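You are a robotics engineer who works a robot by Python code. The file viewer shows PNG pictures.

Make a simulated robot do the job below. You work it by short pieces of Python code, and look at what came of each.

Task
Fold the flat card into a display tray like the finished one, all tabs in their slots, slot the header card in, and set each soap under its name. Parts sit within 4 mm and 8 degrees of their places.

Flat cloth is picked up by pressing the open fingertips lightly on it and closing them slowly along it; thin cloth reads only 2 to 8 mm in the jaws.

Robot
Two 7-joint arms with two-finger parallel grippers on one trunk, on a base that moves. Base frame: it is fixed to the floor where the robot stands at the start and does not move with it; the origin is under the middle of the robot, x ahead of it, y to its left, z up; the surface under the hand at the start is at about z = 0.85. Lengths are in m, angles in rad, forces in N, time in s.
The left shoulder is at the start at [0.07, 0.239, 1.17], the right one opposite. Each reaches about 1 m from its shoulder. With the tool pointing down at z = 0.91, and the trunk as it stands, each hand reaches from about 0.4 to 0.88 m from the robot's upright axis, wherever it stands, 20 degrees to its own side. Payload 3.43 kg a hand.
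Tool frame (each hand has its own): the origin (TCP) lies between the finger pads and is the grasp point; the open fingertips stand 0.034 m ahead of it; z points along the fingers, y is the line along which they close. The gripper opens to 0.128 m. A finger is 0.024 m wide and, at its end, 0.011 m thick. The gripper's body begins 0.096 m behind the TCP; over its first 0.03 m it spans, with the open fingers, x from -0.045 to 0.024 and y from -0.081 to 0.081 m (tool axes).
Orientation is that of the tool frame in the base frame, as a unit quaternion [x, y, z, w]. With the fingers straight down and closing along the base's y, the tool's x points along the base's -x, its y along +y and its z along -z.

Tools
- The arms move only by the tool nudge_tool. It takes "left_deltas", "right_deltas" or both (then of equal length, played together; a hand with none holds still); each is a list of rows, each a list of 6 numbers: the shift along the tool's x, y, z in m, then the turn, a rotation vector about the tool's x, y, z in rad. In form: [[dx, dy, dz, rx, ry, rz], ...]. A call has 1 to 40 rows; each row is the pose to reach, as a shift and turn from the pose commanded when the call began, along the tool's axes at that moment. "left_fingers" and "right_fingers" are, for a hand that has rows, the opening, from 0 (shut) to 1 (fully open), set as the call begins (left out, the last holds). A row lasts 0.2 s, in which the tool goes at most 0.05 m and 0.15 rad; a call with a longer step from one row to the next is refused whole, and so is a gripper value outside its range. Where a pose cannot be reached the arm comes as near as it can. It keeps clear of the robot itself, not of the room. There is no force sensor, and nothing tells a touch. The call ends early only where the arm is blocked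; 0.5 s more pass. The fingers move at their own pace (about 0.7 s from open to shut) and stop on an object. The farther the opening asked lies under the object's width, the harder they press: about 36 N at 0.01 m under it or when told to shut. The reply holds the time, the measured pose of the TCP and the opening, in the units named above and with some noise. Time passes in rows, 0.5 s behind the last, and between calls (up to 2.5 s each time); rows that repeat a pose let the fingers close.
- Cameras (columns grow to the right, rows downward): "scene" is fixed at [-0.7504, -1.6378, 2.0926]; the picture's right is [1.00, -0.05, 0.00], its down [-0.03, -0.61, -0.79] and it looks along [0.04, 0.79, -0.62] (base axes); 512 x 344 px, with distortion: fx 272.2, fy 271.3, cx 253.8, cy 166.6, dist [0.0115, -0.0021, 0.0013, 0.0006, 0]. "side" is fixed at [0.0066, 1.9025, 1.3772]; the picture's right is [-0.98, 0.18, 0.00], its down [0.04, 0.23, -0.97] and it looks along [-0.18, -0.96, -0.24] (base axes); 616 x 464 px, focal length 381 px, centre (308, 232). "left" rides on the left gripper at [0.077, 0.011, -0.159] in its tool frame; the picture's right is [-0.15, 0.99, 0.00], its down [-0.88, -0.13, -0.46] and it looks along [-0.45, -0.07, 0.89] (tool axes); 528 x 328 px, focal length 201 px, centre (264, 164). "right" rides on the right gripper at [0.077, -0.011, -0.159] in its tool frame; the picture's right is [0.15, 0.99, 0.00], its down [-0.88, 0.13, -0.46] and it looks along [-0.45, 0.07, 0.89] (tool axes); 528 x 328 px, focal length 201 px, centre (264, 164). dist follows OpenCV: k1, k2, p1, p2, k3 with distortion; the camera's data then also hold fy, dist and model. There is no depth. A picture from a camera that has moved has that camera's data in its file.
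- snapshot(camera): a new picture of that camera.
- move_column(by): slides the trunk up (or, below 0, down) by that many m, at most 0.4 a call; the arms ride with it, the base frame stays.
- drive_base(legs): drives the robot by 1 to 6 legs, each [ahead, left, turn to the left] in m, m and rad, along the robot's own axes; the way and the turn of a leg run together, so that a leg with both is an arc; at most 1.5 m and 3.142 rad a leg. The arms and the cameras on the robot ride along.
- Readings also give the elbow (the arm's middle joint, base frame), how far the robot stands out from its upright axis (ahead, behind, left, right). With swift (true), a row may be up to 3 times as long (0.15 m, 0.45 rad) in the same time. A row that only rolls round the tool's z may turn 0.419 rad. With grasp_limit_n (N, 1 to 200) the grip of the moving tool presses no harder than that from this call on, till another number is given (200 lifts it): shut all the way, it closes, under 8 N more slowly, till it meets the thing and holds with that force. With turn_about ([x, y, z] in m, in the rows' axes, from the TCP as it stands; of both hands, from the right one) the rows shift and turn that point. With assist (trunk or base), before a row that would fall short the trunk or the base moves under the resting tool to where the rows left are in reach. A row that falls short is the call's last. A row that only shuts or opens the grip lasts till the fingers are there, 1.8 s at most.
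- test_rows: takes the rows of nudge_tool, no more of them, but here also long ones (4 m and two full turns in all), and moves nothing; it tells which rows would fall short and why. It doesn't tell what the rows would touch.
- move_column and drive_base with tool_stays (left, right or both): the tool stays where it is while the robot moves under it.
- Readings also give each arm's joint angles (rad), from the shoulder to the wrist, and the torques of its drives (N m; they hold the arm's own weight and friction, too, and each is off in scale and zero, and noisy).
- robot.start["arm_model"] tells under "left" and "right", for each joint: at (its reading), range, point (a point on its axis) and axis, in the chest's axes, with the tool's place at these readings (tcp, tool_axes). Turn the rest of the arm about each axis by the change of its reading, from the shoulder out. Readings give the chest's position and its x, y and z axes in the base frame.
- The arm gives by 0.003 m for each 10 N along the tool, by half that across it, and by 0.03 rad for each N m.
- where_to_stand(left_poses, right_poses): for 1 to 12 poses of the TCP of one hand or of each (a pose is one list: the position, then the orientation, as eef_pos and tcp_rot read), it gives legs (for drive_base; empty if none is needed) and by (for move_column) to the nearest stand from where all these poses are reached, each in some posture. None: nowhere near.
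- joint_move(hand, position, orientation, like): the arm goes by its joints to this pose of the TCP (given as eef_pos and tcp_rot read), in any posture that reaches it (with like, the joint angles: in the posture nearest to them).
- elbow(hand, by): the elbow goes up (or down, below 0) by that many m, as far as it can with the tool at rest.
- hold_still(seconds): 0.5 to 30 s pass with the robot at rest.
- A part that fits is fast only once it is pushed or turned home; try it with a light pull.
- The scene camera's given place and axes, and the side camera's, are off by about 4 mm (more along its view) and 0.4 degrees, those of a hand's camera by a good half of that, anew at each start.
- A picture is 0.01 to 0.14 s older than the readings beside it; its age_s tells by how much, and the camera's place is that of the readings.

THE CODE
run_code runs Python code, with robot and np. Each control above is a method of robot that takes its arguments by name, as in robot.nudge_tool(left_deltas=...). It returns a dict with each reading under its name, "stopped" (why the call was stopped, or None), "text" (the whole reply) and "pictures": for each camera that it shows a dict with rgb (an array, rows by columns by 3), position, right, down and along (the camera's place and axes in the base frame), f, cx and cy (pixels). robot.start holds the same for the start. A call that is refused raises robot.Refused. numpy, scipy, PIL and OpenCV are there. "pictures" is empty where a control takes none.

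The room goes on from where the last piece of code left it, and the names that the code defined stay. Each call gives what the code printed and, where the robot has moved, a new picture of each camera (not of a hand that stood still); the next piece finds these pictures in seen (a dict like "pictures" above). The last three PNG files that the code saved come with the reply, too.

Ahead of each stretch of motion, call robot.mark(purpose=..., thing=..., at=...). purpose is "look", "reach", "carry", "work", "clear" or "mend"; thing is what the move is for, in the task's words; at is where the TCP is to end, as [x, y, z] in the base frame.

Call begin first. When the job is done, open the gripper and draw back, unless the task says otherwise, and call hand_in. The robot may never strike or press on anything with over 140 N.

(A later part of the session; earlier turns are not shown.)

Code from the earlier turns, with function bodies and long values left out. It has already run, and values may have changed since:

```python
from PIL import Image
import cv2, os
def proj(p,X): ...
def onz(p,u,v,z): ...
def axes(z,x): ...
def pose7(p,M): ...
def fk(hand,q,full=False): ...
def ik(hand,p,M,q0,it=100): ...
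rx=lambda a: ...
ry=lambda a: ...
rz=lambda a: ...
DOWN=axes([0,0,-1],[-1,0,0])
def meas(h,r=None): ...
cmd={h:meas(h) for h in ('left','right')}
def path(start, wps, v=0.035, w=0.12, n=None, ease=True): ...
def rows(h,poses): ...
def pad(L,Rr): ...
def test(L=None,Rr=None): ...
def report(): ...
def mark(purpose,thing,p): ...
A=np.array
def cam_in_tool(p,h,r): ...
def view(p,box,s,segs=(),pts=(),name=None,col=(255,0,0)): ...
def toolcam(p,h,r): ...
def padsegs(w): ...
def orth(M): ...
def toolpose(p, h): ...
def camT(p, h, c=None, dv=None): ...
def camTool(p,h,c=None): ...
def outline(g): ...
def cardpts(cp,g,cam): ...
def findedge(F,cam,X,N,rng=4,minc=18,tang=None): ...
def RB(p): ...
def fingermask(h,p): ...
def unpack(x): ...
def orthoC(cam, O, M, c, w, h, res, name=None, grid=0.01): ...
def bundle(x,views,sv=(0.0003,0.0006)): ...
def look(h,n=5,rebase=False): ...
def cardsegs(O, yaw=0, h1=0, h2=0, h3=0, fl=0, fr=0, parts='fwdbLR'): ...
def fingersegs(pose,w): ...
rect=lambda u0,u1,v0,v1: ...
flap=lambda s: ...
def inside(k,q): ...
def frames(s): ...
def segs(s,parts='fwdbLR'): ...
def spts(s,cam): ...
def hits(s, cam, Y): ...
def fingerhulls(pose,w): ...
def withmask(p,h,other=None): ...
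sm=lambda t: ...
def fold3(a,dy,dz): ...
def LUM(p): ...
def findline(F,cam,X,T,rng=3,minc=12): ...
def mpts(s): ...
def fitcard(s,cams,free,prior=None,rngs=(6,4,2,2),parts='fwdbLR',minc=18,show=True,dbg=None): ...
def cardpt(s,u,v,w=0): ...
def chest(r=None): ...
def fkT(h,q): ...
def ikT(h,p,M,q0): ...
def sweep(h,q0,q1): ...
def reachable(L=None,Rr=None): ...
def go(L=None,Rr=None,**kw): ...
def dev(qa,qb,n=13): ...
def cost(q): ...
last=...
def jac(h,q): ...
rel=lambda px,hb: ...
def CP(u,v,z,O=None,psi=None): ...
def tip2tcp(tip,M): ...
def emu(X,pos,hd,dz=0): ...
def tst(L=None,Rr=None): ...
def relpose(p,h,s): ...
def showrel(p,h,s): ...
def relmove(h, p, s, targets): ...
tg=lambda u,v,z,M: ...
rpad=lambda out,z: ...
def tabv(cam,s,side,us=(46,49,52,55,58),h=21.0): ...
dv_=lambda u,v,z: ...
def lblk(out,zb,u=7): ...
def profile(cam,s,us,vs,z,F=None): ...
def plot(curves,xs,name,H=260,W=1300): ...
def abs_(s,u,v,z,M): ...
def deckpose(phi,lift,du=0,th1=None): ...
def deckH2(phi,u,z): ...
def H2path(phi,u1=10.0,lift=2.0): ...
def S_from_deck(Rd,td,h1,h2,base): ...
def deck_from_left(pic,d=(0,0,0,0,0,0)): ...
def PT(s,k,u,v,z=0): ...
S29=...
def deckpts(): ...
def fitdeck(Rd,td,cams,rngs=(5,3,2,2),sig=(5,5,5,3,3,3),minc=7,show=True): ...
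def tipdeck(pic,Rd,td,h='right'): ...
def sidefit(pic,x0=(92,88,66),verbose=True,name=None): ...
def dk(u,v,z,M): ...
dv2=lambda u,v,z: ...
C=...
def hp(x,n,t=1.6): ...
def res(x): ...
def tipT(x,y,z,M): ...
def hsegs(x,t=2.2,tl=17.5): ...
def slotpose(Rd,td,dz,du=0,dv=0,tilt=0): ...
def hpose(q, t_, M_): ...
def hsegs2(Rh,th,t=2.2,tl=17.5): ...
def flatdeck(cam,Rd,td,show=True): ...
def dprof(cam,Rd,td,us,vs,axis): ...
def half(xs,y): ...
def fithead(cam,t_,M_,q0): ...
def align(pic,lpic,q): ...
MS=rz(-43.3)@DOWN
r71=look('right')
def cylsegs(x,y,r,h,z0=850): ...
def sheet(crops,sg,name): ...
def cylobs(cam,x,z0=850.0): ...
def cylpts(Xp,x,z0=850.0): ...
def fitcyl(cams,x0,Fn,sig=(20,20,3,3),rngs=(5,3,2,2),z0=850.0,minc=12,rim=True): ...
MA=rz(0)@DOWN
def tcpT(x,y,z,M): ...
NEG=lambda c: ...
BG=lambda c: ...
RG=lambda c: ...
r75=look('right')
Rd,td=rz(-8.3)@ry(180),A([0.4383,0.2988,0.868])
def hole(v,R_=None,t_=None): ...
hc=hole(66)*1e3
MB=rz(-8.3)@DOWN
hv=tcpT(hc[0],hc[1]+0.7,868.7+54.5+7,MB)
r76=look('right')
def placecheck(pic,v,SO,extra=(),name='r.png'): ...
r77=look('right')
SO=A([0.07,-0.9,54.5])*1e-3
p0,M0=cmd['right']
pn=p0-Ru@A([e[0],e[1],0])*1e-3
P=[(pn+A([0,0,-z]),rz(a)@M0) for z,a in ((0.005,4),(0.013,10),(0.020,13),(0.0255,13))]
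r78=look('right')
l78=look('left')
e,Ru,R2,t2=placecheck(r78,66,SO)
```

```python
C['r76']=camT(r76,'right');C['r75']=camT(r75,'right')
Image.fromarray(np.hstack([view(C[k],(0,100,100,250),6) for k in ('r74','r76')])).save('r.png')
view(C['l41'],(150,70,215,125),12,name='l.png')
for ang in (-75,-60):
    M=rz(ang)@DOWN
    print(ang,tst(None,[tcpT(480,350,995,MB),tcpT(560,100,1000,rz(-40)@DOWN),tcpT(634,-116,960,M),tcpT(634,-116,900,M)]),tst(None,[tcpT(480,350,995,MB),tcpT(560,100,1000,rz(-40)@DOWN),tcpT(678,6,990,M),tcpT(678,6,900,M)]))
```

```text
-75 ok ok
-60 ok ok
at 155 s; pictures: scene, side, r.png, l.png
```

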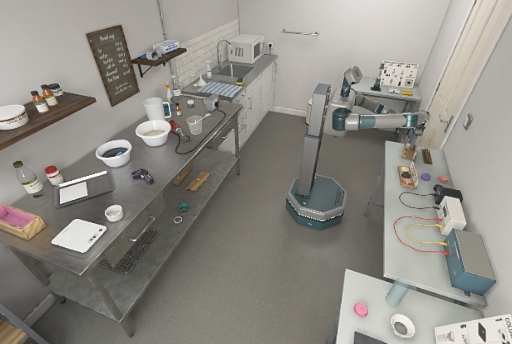

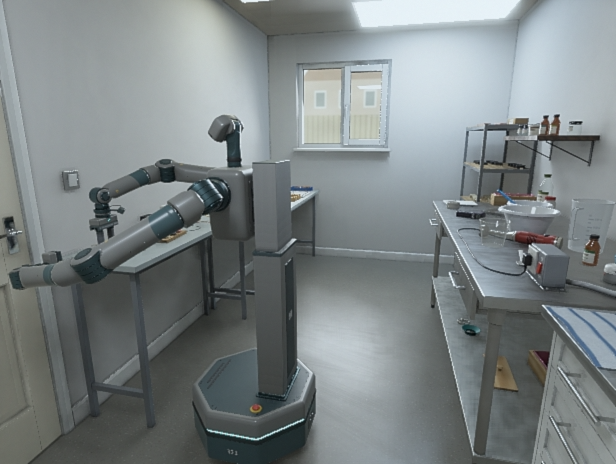

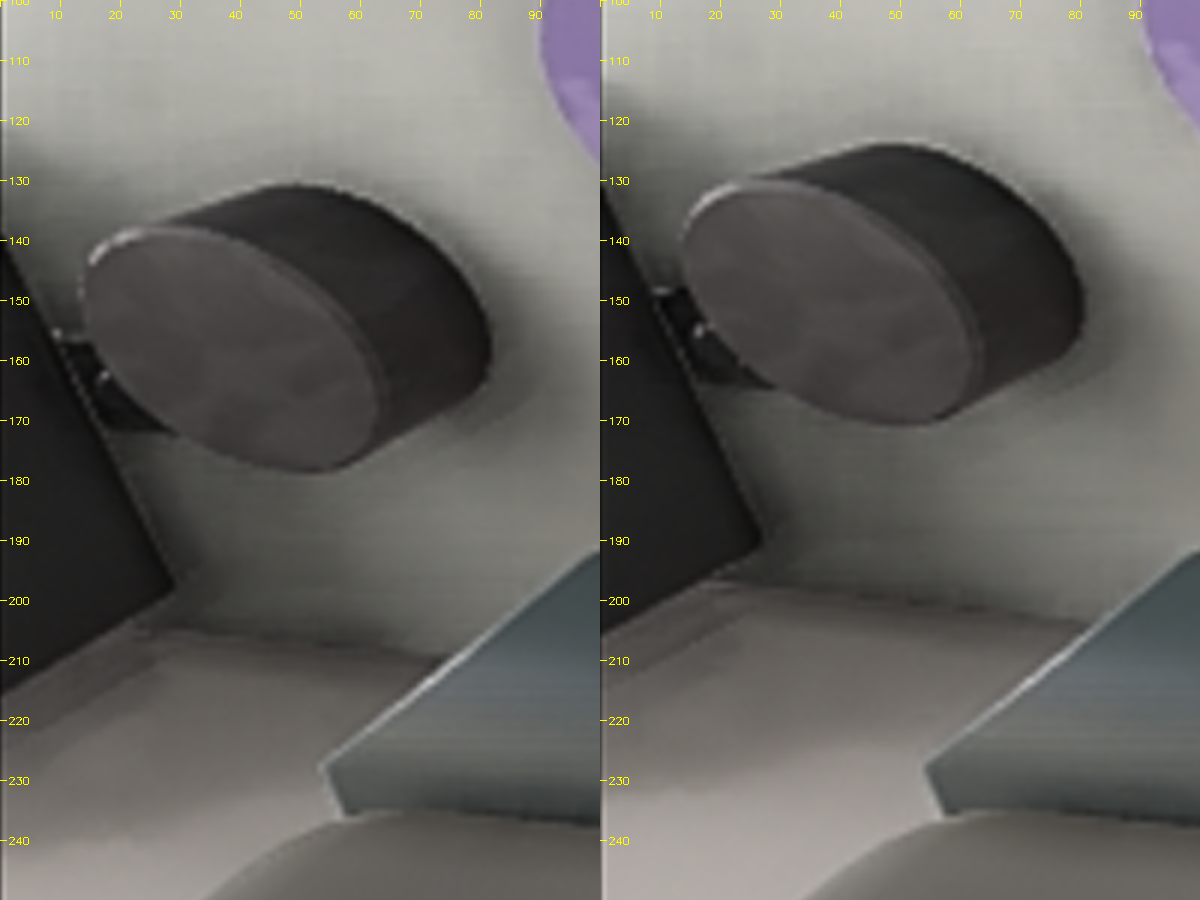

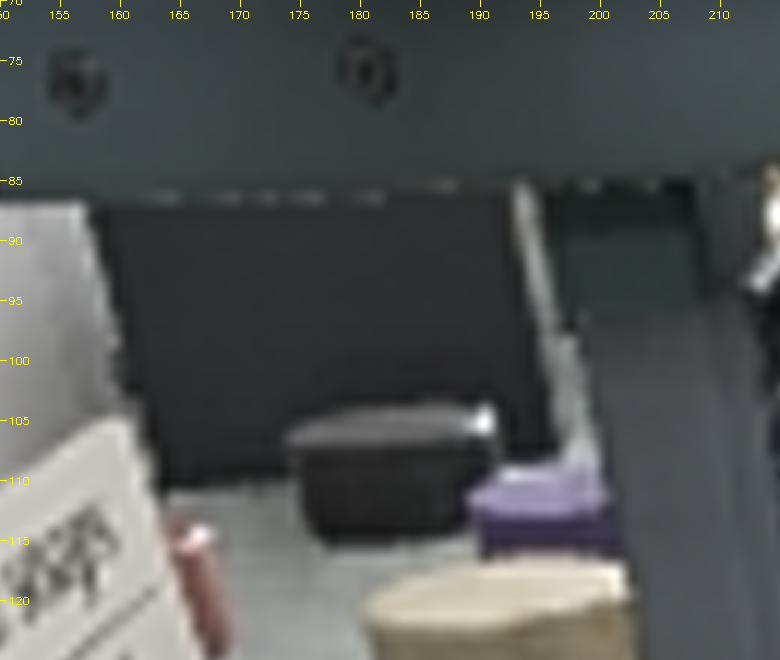

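```python
for k,pp in (('r74',[(29,198.5),(0,137),(18,171.5),(29,172),(9,156)]),('r76',[(27,190.5),(0,131)])):
    print(k,[np.round(onz(C[k],a,b,0.851)*1e3) for a,b in pp])
print([np.round(onz(C['l41'],a,b,0.851)*1e3) for a,b in ((163,111),(197,108.5))])
Image.fromarray(np.hstack([view(C['l40'],(150,70,215,140),10),view(C['l42'],(150,70,215,140),10)])).save('l.png')
```

```text
r74 [array([ 718., -184.,  851.]), array([ 623., -182.,  851.]), array([ 672., -181.,  851.]), array([ 671., -166.,  851.]), array([ 649., -182.,  851.])]
r76 [array([ 717., -183.,  851.]), array([ 625., -182.,  851.])]
[array([ 716., -182.,  851.]), array([ 597., -184.,  851.])]
at 155 s; pictures: l.png
```

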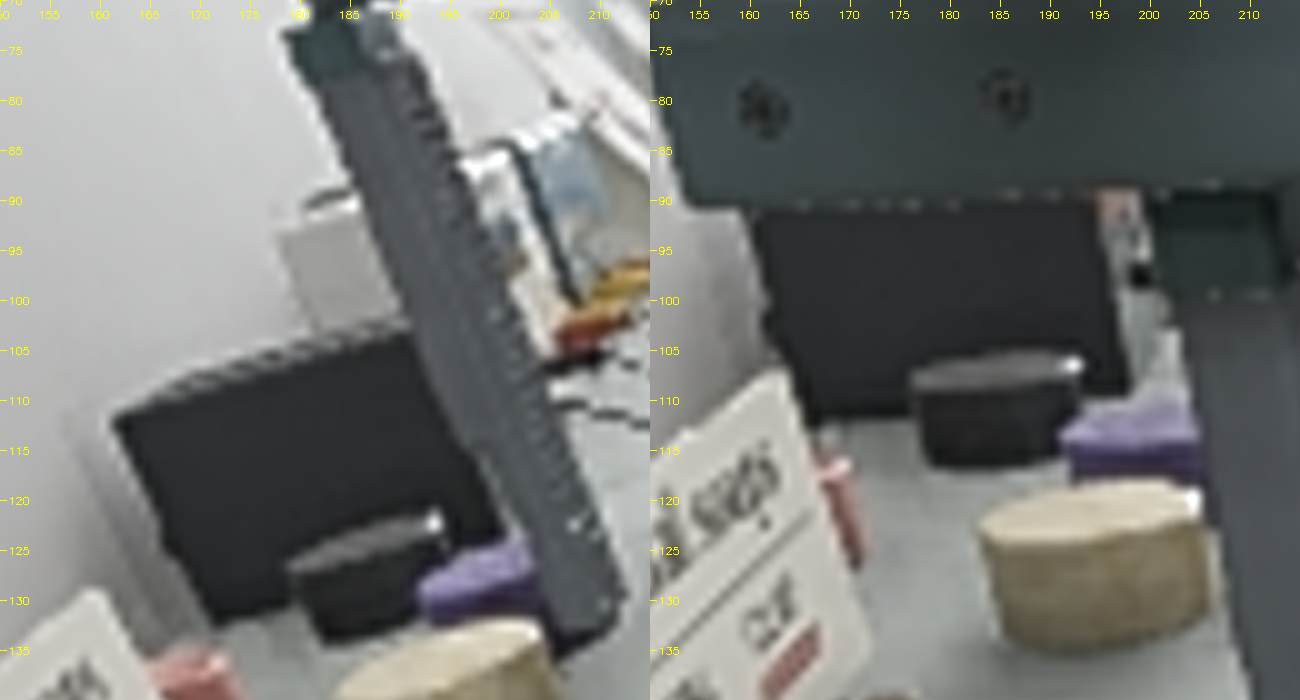

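```python
print('wall foot',[np.round(onz(C[k],a,b,0.85)*1e3) for k,a,b in (('r74',40,207),('r74',70,209.5),('r72',400,167),('r72',500,116))])
p0,M0=cmd['right']
P1=[(p0,M0),(p0+A([0,0,0.006]),M0),(p0+A([-0.001,0,0.026]),M0)]
mark('clear','cream oat soap',p0+A([0,0,0.07]))
go(None,P1,rf=0.47,quiet=True)
r79=look('right')
hv=tcpT(633,-114,930,MS)
P=path(cmd['right'],[tcpT(482,345,975,rz(0)@DOWN),tcpT(505,270,990,rz(-10)@DOWN),tcpT(590,-20,985,rz(-37)@DOWN),tcpT(628,-105,955,MS),hv],v=0.042)
print(len(P),tst(None,P));print(np.round([p*1e3 for p,M in P]))
mark('reach','black charcoal soap',A([634,-116,902])*1e-3)
go(None,P,rf=0.54,quiet=True)
r80=look('right');C['r80']=withmask(r80,'right')
xb=fitcyl([C['r80']],[634,-116,26.9,25.2],NEG,sig=(20,20,0.3,0.5),minc=8)
print(toolpose(r80,'right')[0]*1e3)
view(C['r80'],(190,70,350,220),6,cylsegs(*xb),name='r.png')
view(camT(r79,'right'),(130,60,400,200),5,name='r0.png')
```

```text
wall foot [array([ 734., -175.,  850.]), array([ 733., -132.,  850.]), array([732., 218., 850.]), array([730., 348., 850.])]
["right joints allow a turn about the tool's z of: [5.411, -1.047]"]
right true [0.4845 0.3588 0.9316] err [ 1.89 -0.92  0.89] [-0.31  0.09  0.02]
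16 ok
[[ 482.  352.  953.]
 [ 483.  341.  976.]
 [ 492.  311.  982.]
 [ 502.  278.  988.]
 [ 513.  243.  990.]
 [ 524.  205.  989.]
 [ 536.  166.  988.]
 [ 547.  126.  988.]
 [ 559.   86.  987.]
 [ 570.   47.  986.]
 [ 581.    9.  986.]
 [ 593.  -26.  983.]
 [ 606.  -57.  972.]
 [ 619.  -84.  962.]
 [ 629. -106.  951.]
 [ 633. -114.  930.]]
["right joints allow a turn about the tool's z of: [5.061, -0.873]"]
right true [ 0.6318 -0.1144  0.9304] err [-1.2 -0.4  0.4] [-0.19  0.22 -0.03]
cyl [ 631.7 -116.6   27.1   25.1] sd [0.16 0.2  0.15 0.5 ] [np.int64(43)] mad 0.12
[ 631.8017 -114.3966  930.4   ]
at 161 s; pictures: scene, right, side, r.png, r0.png
```

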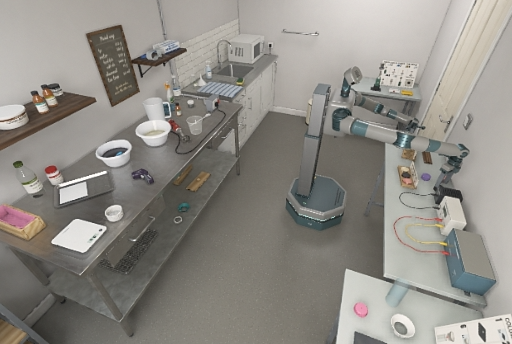

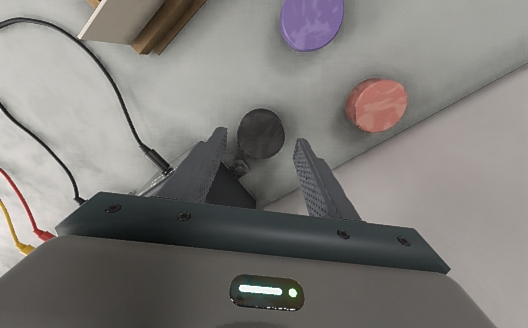

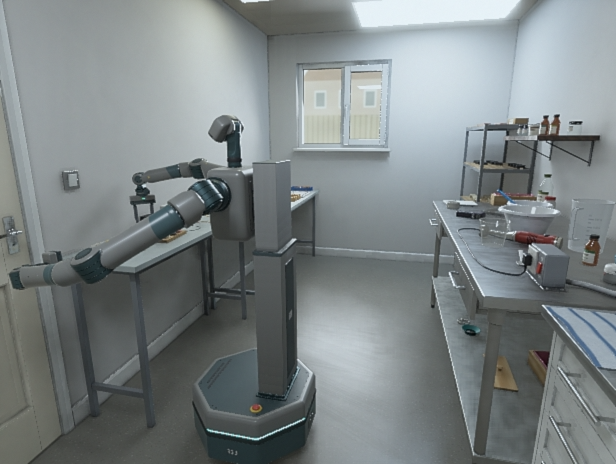

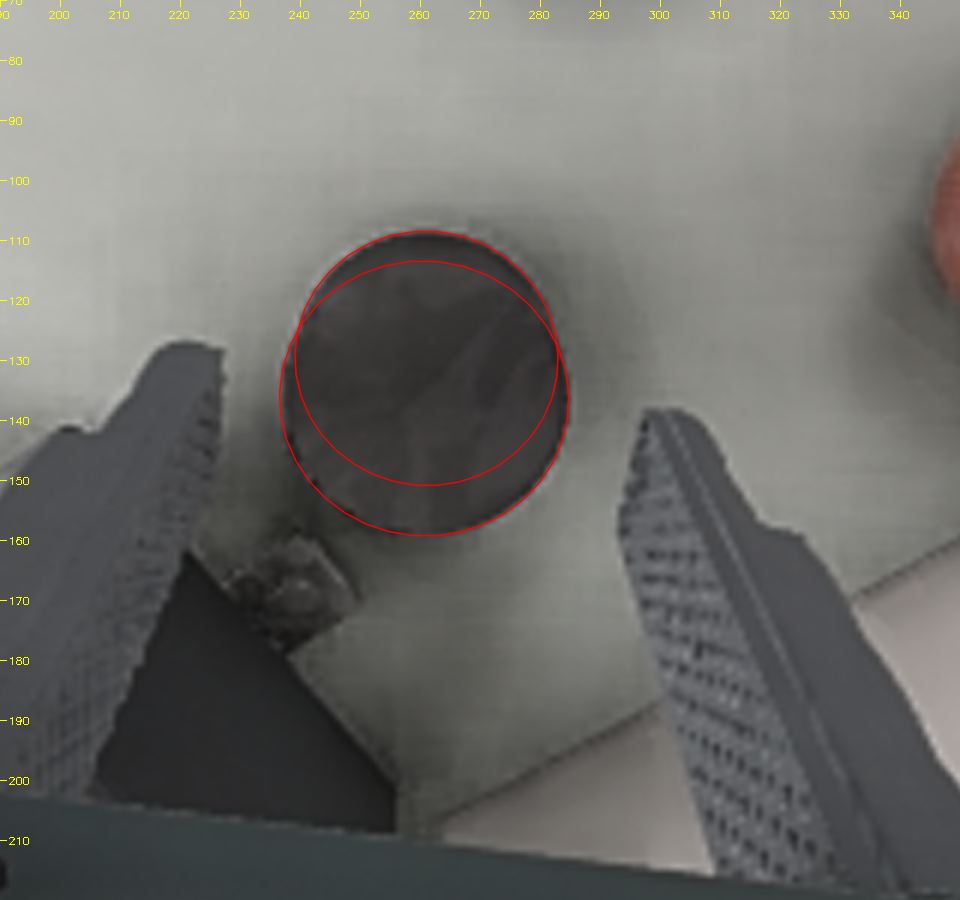

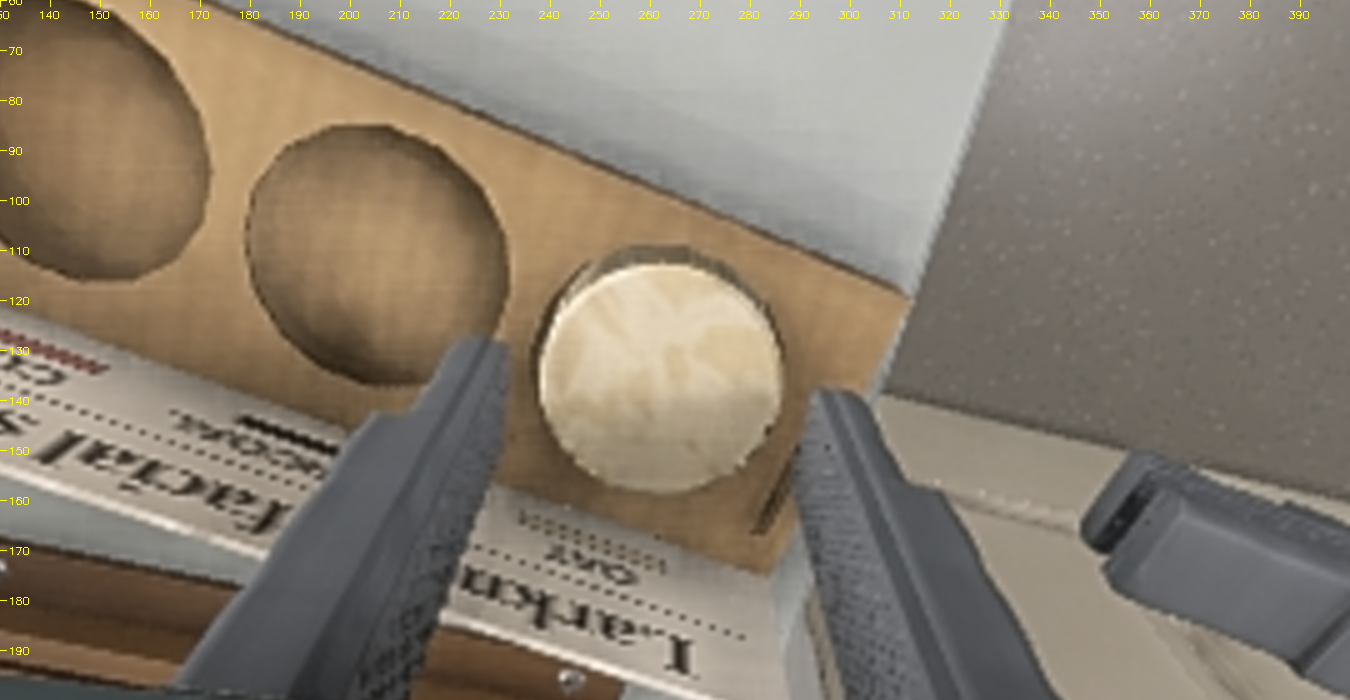

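```python
g=tcpT(633.3,-115.8,901.2,MS)
go(None,path(cmd['right'],[g],n=3))
r81=look('right');C['r81']=withmask(r81,'right')
xb=fitcyl([C['r81']],[632,-116.6,26.9,25.2],NEG,sig=(20,20,0.3,0.5),minc=8)
t_,M_=toolpose(r81,'right');print('soap bottom in tool',M_.T@(A([xb[0],xb[1],850])*1e-3-t_)*1e3)
```

```text
["right joints allow a turn about the tool's z of: [5.061, -0.873]"]
left p [0.49   0.4971 0.8929] err mm [-0.1 -0.3  1.1] rot err deg [ 0.42 -0.02  0.34] w 0.0072
    q [0.894, 0.782, -1.007, 1.021, 2.707, -1.562, 3.021] tq [27.62, 8.37, 6.94, 6.33, 0.71, -0.06, -0.53] elbow [0.1932 0.7499 0.9806]
right p [ 0.6329 -0.1161  0.9004] err mm [-0.4 -0.3 -0.8] rot err deg [-0.19  0.26 -0.02] w 0.0695
    q [1.712, 0.504, -2.047, 0.915, -1.216, 1.332, -2.058] tq [33.04, 0.76, 6.33, -3.37, -0.11, -0.46, -0.11] elbow [ 0.3064 -0.1906  1.2093]
right true [ 0.6348 -0.1144  0.8997] err [ 1.46  1.37 -1.47] [-0.12  0.33 -0.04]
cyl [ 633.2 -115.5   27.1   25.1] sd [0.15 0.15 0.12 0.45] [np.int64(48)] mad 0.1
soap bottom in tool [ 0.1993 -1.5796 49.7435]
at 162 s; pictures: scene, right, side
```

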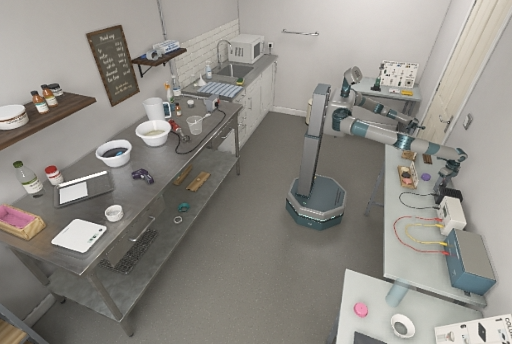

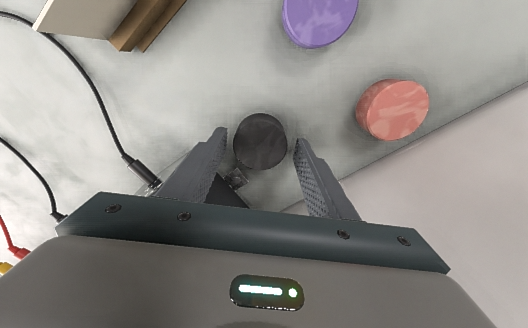

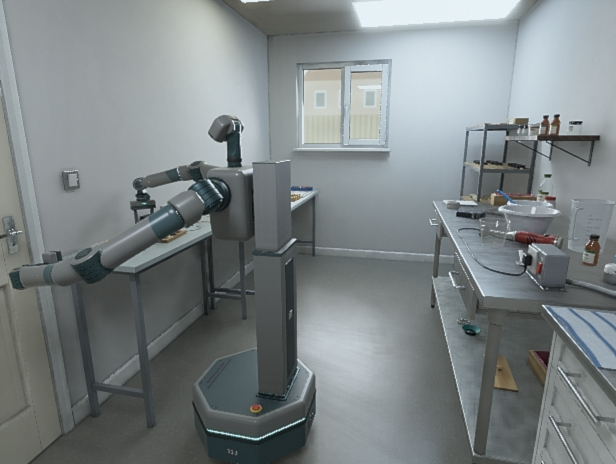

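```python
p0,M0=cmd['right'];g=(p0+A([0,0,0.003]),M0)
go(None,[g],quiet=True)
go(None,[g],rf=0.3,grasp_limit_n=16,quiet=True);print(last['right_width'],meas('right')[0]*1e3)
r82=look('right');C['r82']=withmask(r82,'right')
xb=fitcyl([C['r82']],[633,-115.8,26.9,25.2],NEG,sig=(20,20,0.3,0.5),minc=8)
t_,M_=toolpose(r82,'right');SO=M_.T@(A([xb[0],xb[1],850])*1e-3-t_);print('soap bottom in tool',SO*1e3)
Rd,td=rz(-8.3)@ry(180),A([0.4388,0.2985,0.868])
hc=hole(0)*1e3;print(hc)
hv=tcpT(hc[0]+0.3,hc[1]+0.7,868.7+SO[2]*1e3+9,MS)
P=path(cmd['right'],[tcpT(632,-114,925,MS),tcpT(622,-90,965,MS),tcpT(590,0,995,MS),tcpT(520,170,1002,MS),tcpT(474,245,998,MS),tcpT(hc[0]-4,hc[1]-5,965,MS),hv],v=0.036)
print(len(P),tst(None,P));print(np.round([p*1e3 for p,M in P]))
mark('carry','black charcoal soap',A([hc[0],hc[1],904])*1e-3)
go(None,P[:2],quiet=True)
r83=look('right');print(last['right_width'])
Image.fromarray(np.hstack([view(camT(p,'right'),(220,100,305,185),7) for p in (r82,r83)])).save('r.png')
```

```text
["right joints allow a turn about the tool's z of: [5.236, -0.873]"]
["right joints allow a turn about the tool's z of: [5.236, -0.873]"]
0.0508 [ 634.8588 -115.5677  903.4   ]
right true [ 0.6341 -0.1145  0.9036] err [ 0.81  1.34 -0.56] [-0.13  0.05  0.06]
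cyl [ 633.1 -114.5   27.    25. ] sd [0.2  0.23 0.17 0.56] [np.int64(36)] mad 0.14
soap bottom in tool [ 0.7304 -0.6344 53.6416]
[474.0271 293.3609 868.    ]
18 ok
[[ 632. -114.  924.]
 [ 627. -103.  943.]
 [ 622.  -90.  965.]
 [ 613.  -64.  974.]
 [ 603.  -36.  983.]
 [ 593.   -7.  993.]
 [ 580.   24.  996.]
 [ 567.   56.  997.]
 [ 553.   89.  999.]
 [ 540.  121. 1000.]
 [ 527.  154. 1001.]
 [ 512.  184. 1001.]
 [ 494.  212. 1000.]
 [ 478.  238.  998.]
 [ 473.  261.  986.]
 [ 471.  282.  970.]
 [ 472.  291.  950.]
 [ 474.  294.  931.]]
["right joints allow a turn about the tool's z of: [5.061, -0.873]"]
right true [ 0.6287 -0.1023  0.9419] err [ 1.25  0.77 -1.29] [-0.05  0.14  0.03]
0.0508
at 166 s; pictures: scene, right, side, r.png
```

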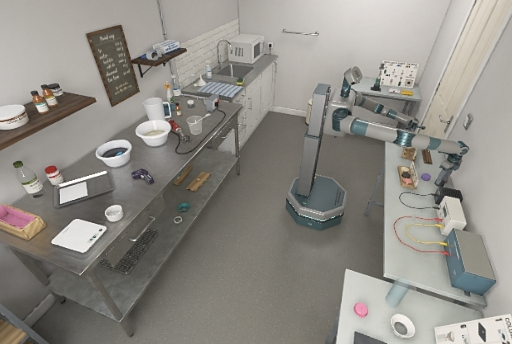

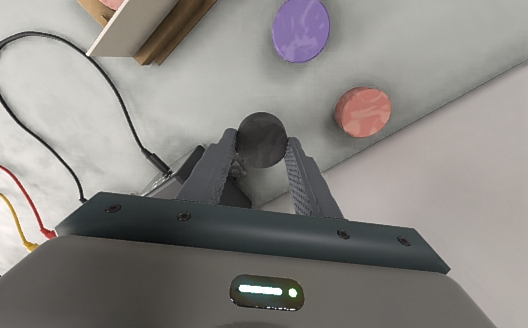

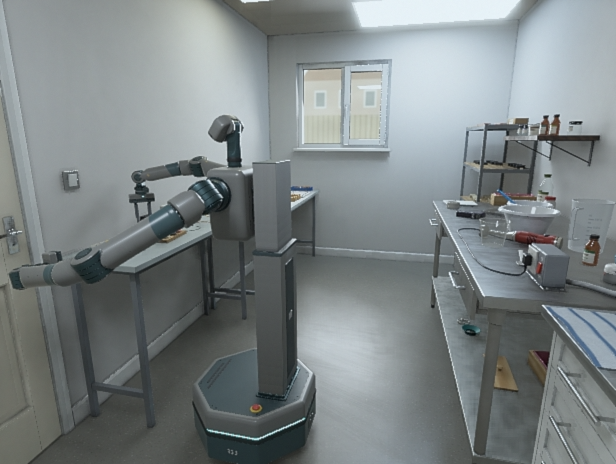

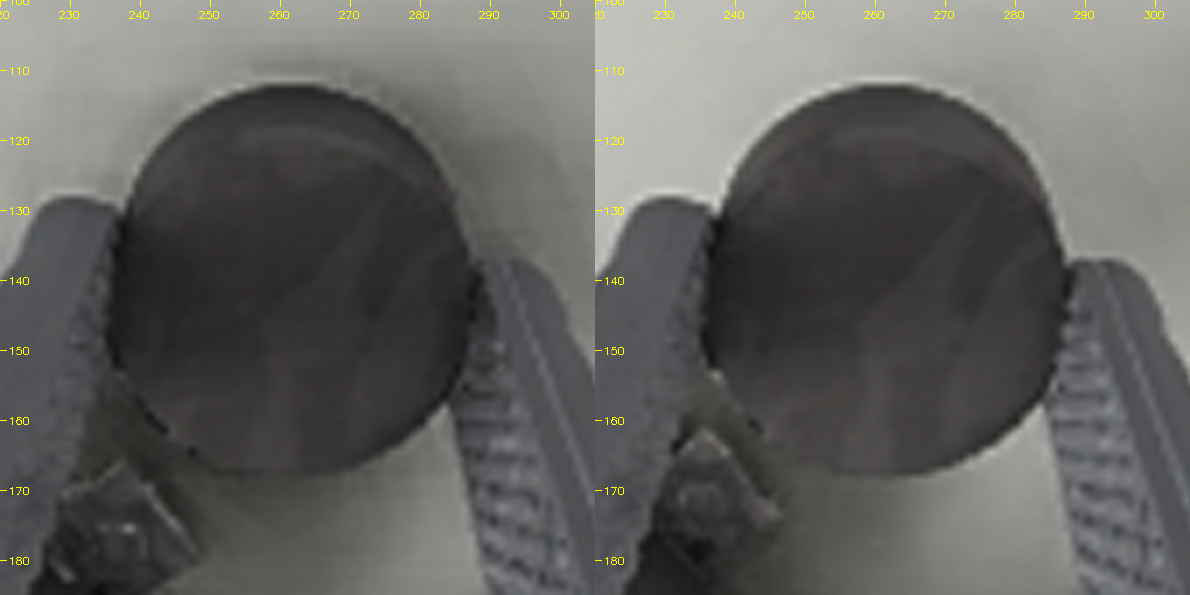

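```python
go(None,P[2:],quiet=True)
r84=look('right');l84=look('left');h66=hole(66)*1e3
e,Ru,R2,t2=placecheck(r84,0,SO,extra=[(h66[0],h66[1],29.5,11,868)])
view(camT(l84,'left'),(210,45,320,150),10,name='l.png')
```

```text
["right joints allow a turn about the tool's z of: [4.538, -1.92]"]
right true [0.4748 0.296  0.9312] err [ 0.49  1.93 -0.16] [-0.17  0.04  0.03]
left true [0.4912 0.4987 0.8944] err [1.02 1.22 2.68] [ 0.3  -0.09  0.3 ]
deck H2 [439.2 299.9 867.8] centre z 867.6 yaw/pitch/roll [-8.36  0.3   0.  ] sd [0.24 0.46 0.98 0.05 0.05 0.27] n [np.int64(24)] mad 0.13
soap bottom rel. hole centre [-0.83  1.05  9.94]
at 169 s; pictures: scene, right, side, r.png, l.png
```

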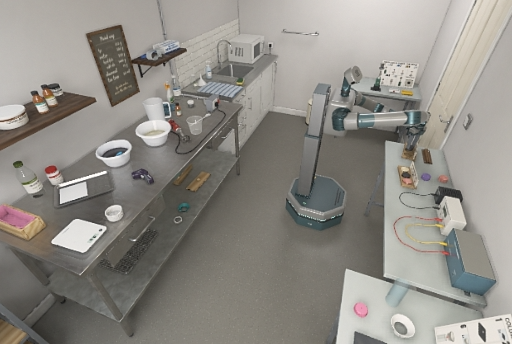

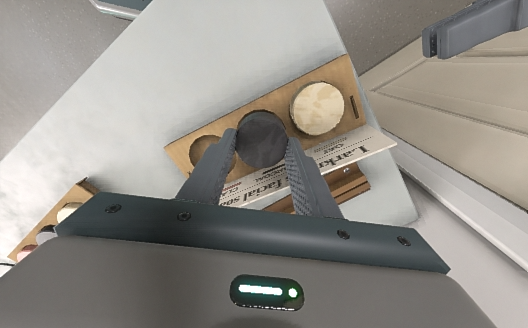

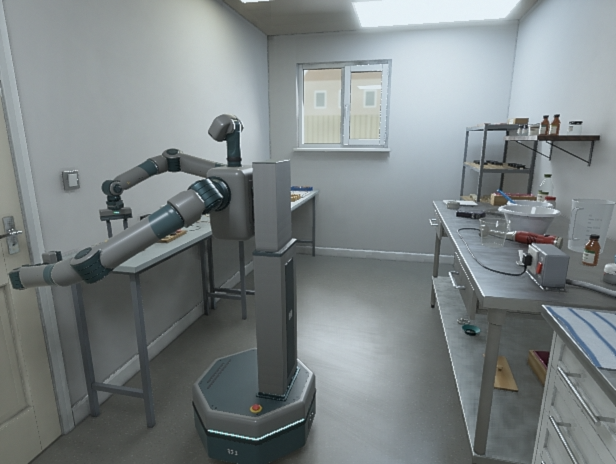

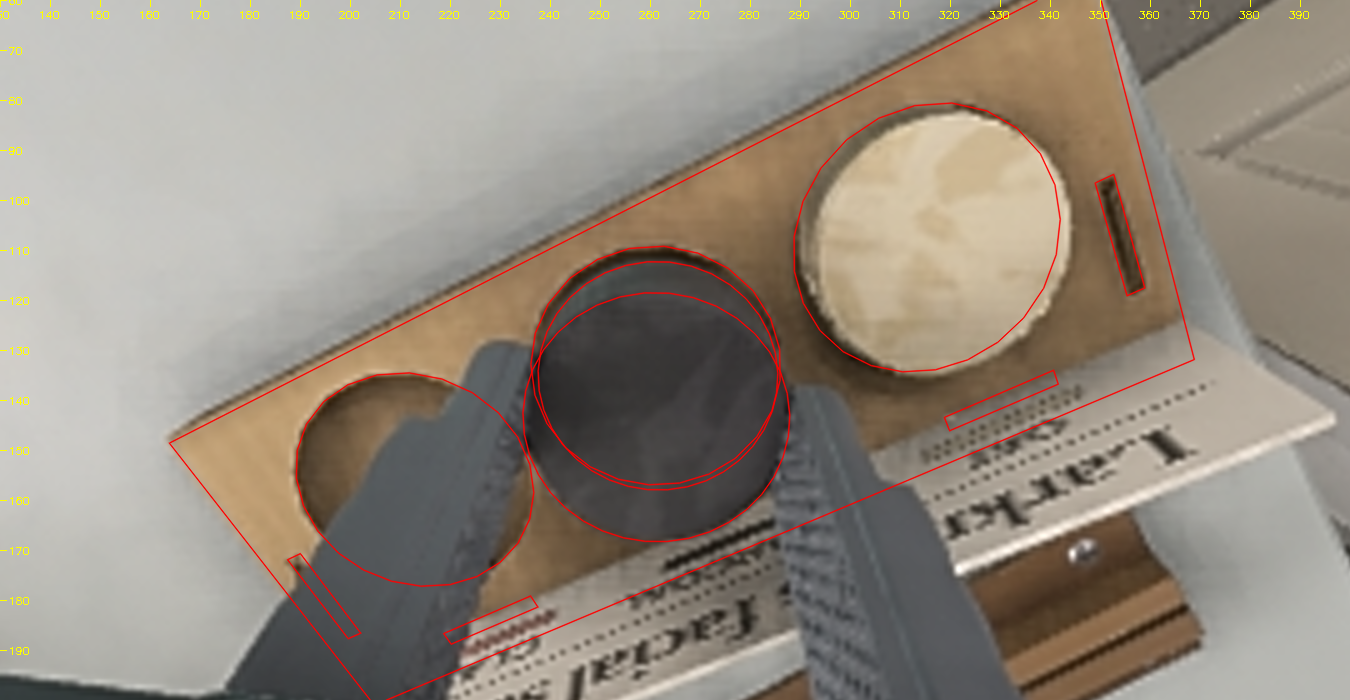

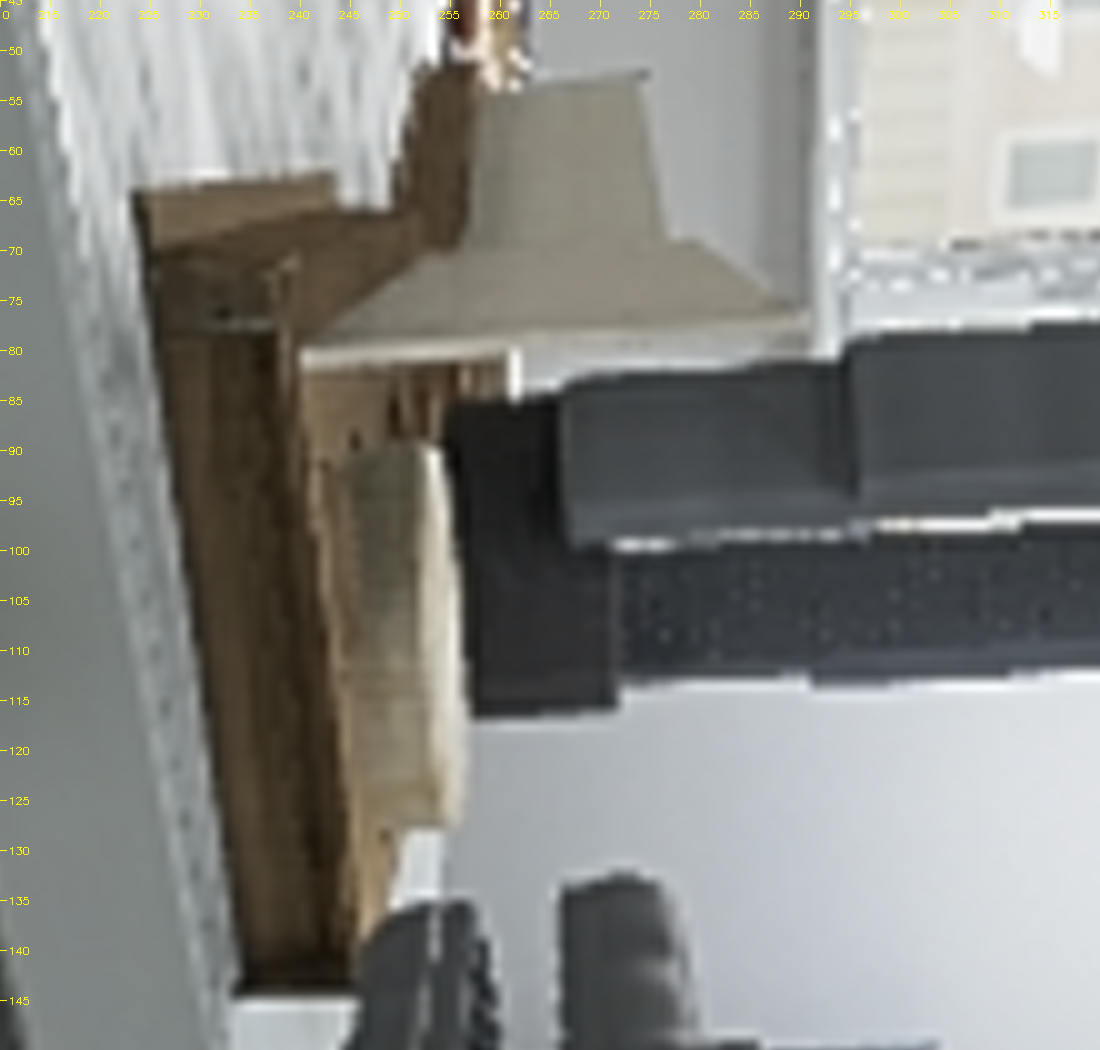

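```python
p0,M0=cmd['right'];pn=p0+Ru@A([0.5,-1.0,0])*1e-3
P=[(pn+A([0,0,-z]),M0) for z in (0.005,0.013,0.021,0.0272)]
go(None,P)
r85=look('right');l85=look('left')
e,Ru,R2,t2=placecheck(r85,0,SO,extra=[(h66[0],h66[1],29.5,11,868)])
view(camT(l85,'left'),(210,45,320,150),10,name='l.png')
```

```text
["right joints allow a turn about the tool's z of: [4.363, -1.92]"]
left p [0.4899 0.4975 0.8929] err mm [-0.2  0.1  1.1] rot err deg [ 0.42 -0.02  0.34] w 0.0072
    q [0.892, 0.78, -1.009, 1.016, 2.705, -1.562, 3.018] tq [27.22, 8.02, 6.37, 5.56, 0.81, -0.07, -0.66] elbow [0.1927 0.7525 0.9806]
right p [0.4748 0.2936 0.9052] err mm [0.1 0.6 1.1] rot err deg [-0.11  0.02 -0.02] w 0.0507
    q [1.817, 0.037, -2.025, 1.422, -1.243, 1.183, -1.131] tq [28.76, 3.32, 7.44, -2.95, 0.07, -0.56, -0.11] elbow [0.3419 0.0047 1.2614]
right true [0.4748 0.2958 0.9055] err [0.09 2.82 1.4 ] [ 0.03  0.03 -0.02]
left true [0.4912 0.4988 0.8945] err [1.07 1.35 2.78] [ 0.31 -0.09  0.3 ]
deck H2 [438.7 299.5 867.9] centre z 867.6 yaw/pitch/roll [-8.46  0.3  -0.  ] sd [2.85 0.96 1.46 0.05 0.05 2.48] n [np.int64(13)] mad 0.1
soap bottom rel. hole centre [ -0.28   1.55 -15.8 ]
at 171 s; pictures: scene, right, side, r.png, l.png
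```

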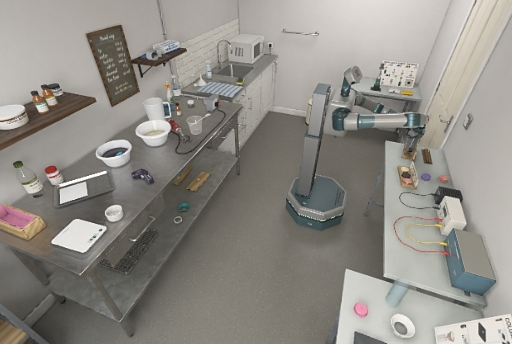

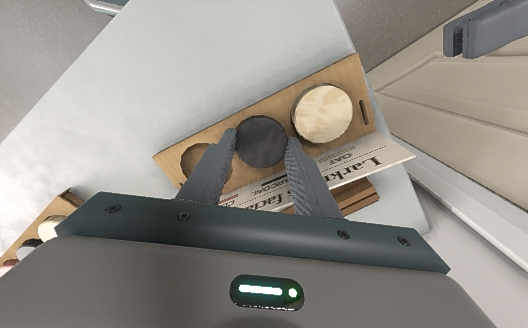

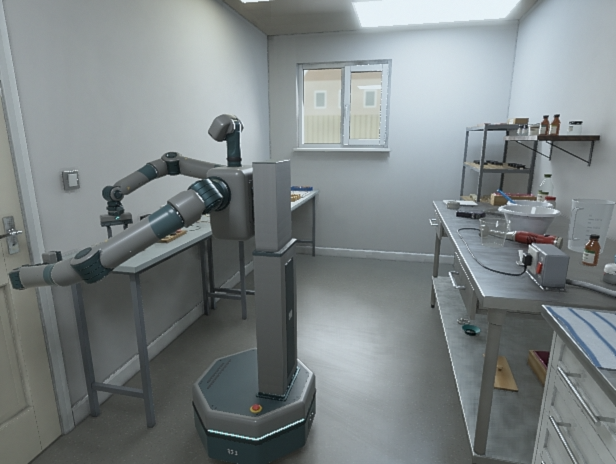

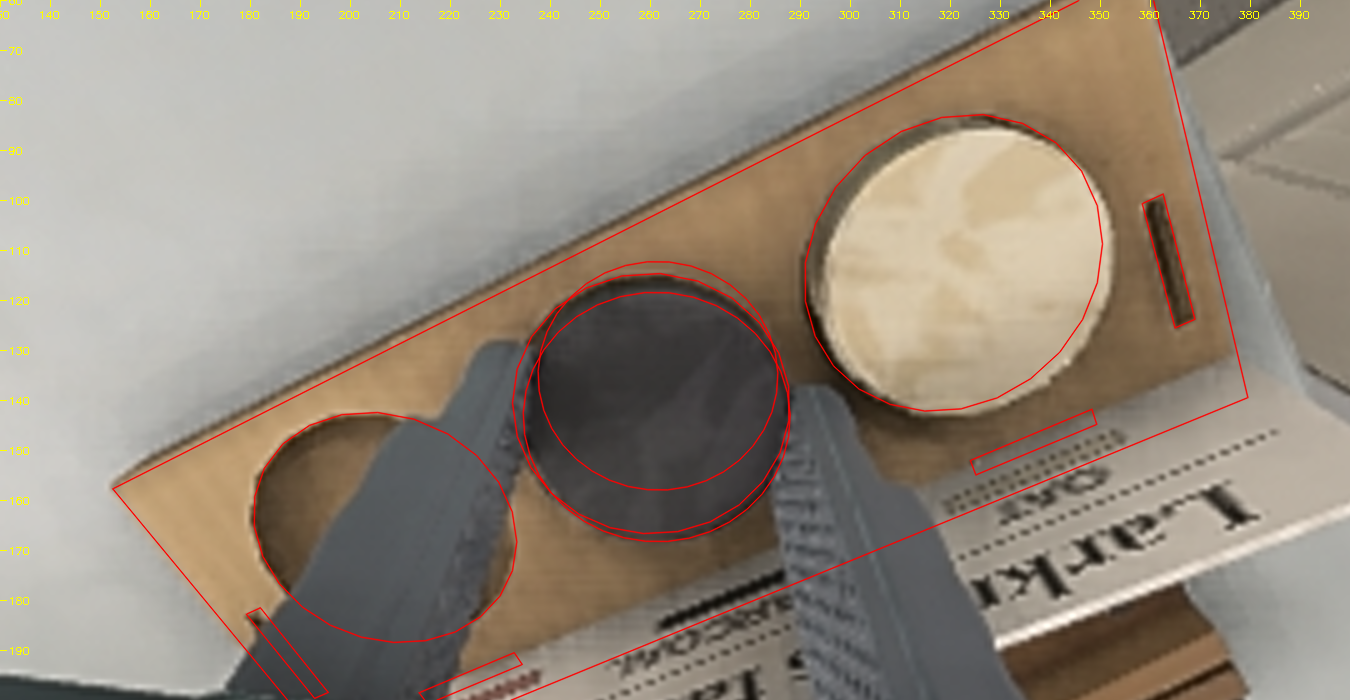

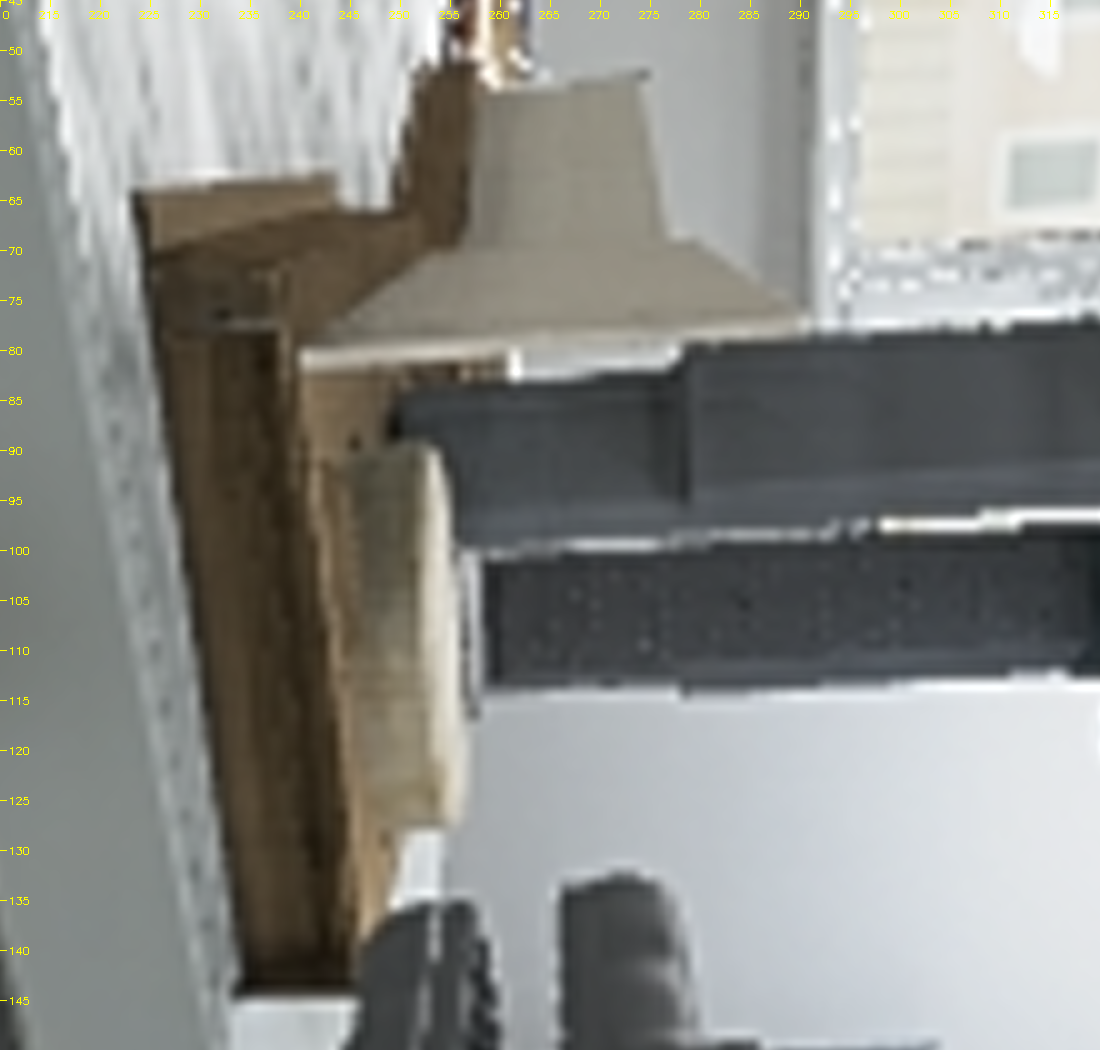

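```python
C['r83']=withmask(r83,'right')
xk=fitcyl([C['r80'],C['r81'],C['r83']],[677.7,6,26.9,25],RG,sig=(20,20,0.5,1),minc=8)
print('wall foot',[np.round(onz(C[k],a,b,0.85)*1e3) for k,a,b in (('r80',300,187.8),('r80',350,159.5),('r80',450,102),('r80',520,66))])
t_,M_=toolpose(r78,'right');cl=camT(l78,'left')
sg=[A([t_+M_@A([x,0,z]) for z in (0,-0.45)]) for x in (0,-0.03,-0.05,-0.07)]+[A([t_+M_@A([x,0,z]) for x in (0.02,-0.09)]) for z in (-0.1,-0.15,-0.2,-0.25,-0.3,-0.35)]
view(cl,(300,0,528,170),6,sg,name='l.png')
print(robot.start['arm_model']['right'])
```

```text
cyl [676.8   6.2  27.   25. ] sd [0.14 0.1  0.07 0.28] [np.int64(68), np.int64(71), np.int64(67)] mad 0.19
wall foot [array([ 732., -119.,  850.]), array([731., -42., 850.]), array([727.,  83., 850.]), array([730., 153., 850.])]
{'at': [-0.33702, 2.37819, 0.61156, 2.00486, -0.83182, 1.3748, -2.39389], 'range': [[-1.15192, 2.96706], [-0.40143, 2.56563], [-2.56563, 2.56563], [0.03491, 2.51327], [-2.86234, 2.86234], [-2.00713, 2.00713], [-3.00197, 3.00197]], 'point': [[0.0652, -0.1621, 0.0008], [0.0652, -0.2382, 0.0009], [0.0955, -0.327, 0.0887], [0.1958, -0.5205, 0.2972], [0.2928, -0.4635, 0.2985], [0.4577, -0.3108, 0.2549], [0.4581, -0.3109, 0.1999]], 'axis': [[0.0, -1.0, 0.001], [-0.9451, 0.0003, 0.3267], [0.2361, -0.6907, 0.6836], [-0.3577, 0.5923, 0.722], [0.7205, 0.6669, -0.1901], [-0.6801, 0.7331, -0.0055], [0.0072, -0.0008, -1.0]], 'slides': [False, False, False, False, False, False, False], 'tcp': [0.4594, -0.311, 0.0189], 'tool_axes': [[-1.0, -0.0002, -0.0072], [-0.0002, 1.0, -0.0008], [0.0072, -0.0008, -1.0]]}
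at 171 s; pictures: l.png
```

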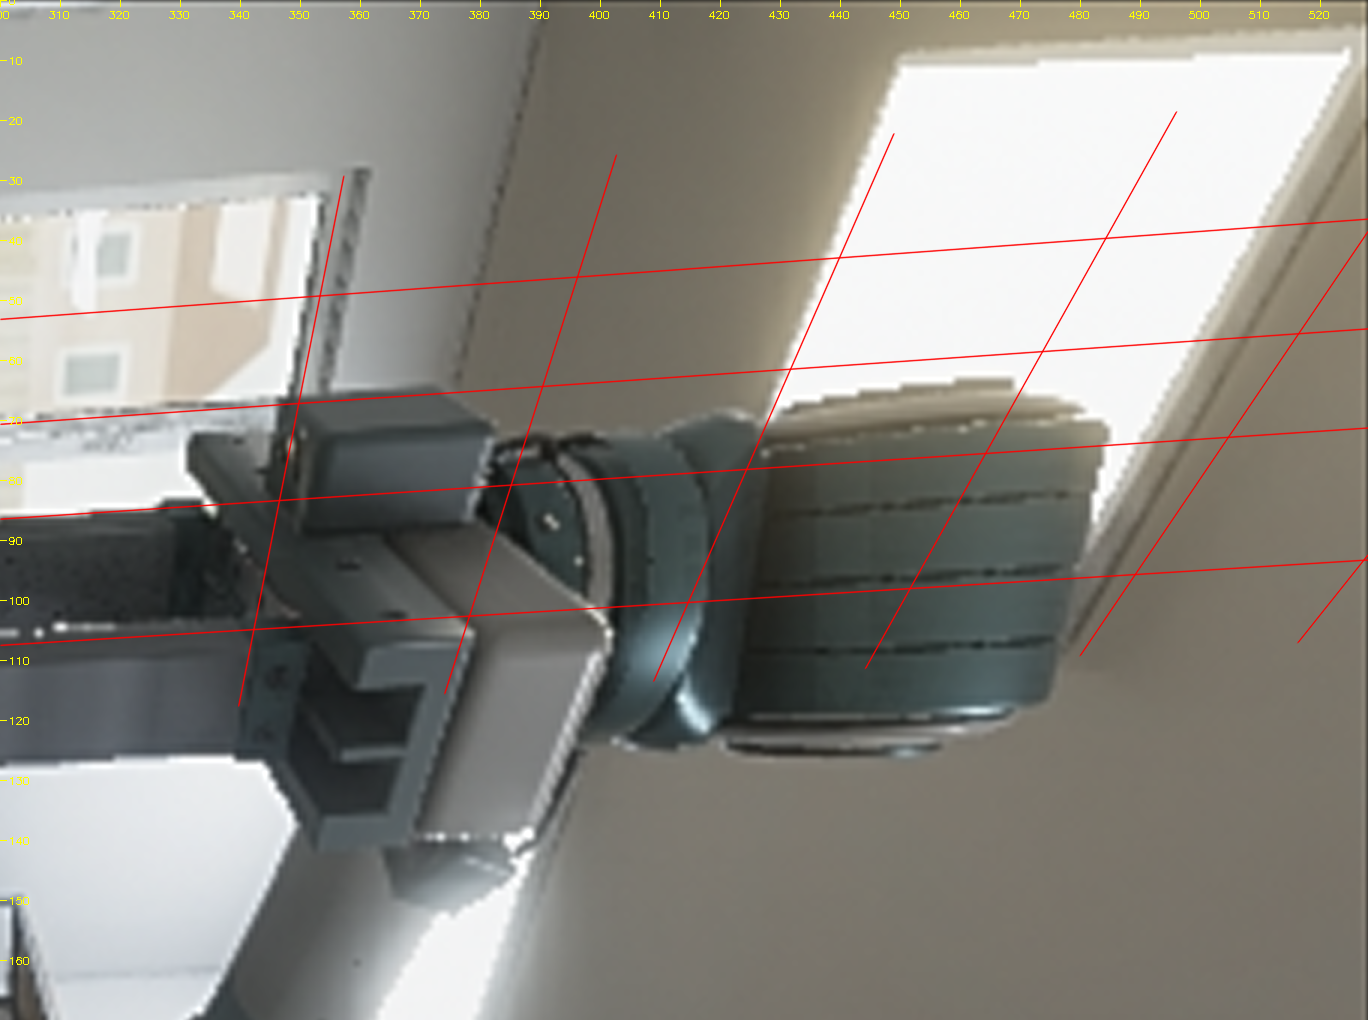

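```python
p0,M0=cmd['right']
P1=[(p0,M0),(p0+A([0,0,0.006]),M0),(p0+A([-0.002,0,0.028]),M0)]
mark('clear','black charcoal soap',p0+A([0,0,0.07]))
go(None,P1,rf=0.45,quiet=True)
r86=look('right')
MP=lambda a:rz(a)@ry(-6.5)@DOWN
hv=tipT(674,7,896,MP(0))
P=path(cmd['right'],[tcpT(470,285,977,MS),tcpT(500,225,990,rz(-33)@ry(-2)@DOWN),tcpT(600,70,985,MP(-8)),tcpT(655,14,958,MP(0)),hv],v=0.04)
print(len(P),tst(None,P));print(np.round([p*1e3 for p,M in P]))
mark('reach','pink clay soap',A([673,7,903])*1e-3)
go(None,P,rf=0.54,quiet=True)
r87=look('right');C['r87']=withmask(r87,'right')
xk=fitcyl([C['r87']],[676.8,6.2,26.9,25.2],RG,sig=(20,20,0.3,0.5),minc=8)
t_,M_=toolpose(r87,'right');print((t_+M_[:,2]*0.034)*1e3)
view(C['r87'],(190,70,350,220),6,cylsegs(*xk),name='r.png')
view(camT(r86,'right'),(130,60,400,200),5,name='r0.png')
```

```text
["right joints allow a turn about the tool's z of: [4.538, -1.92]"]
right true [0.4747 0.2931 0.931 ] err [ 2.03  0.09 -1.18] [-0.24  0.11  0.01]
13 ok
[[471. 289. 954.]
 [471. 282. 978.]
 [485. 255. 983.]
 [500. 225. 990.]
 [520. 194. 989.]
 [540. 163. 988.]
 [561. 131. 987.]
 [581.  99. 986.]
 [601.  69. 984.]
 [624.  46. 973.]
 [644.  25. 963.]
 [660.  12. 949.]
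 [670.   7. 930.]]
["right joints allow a turn about the tool's z of: [5.76, -0.349]"]
right true [0.6711 0.0074 0.9301] err [0.93 0.45 0.37] [ 0.18  0.11 -0.2 ]
cyl [676.8   6.8  27.1  25. ] sd [0.19 0.1  0.11 0.44] [np.int64(65)] mad 0.09
[674.8638   7.5426 896.3592]
at 175 s; pictures: scene, right, side, r.png, r0.png
```

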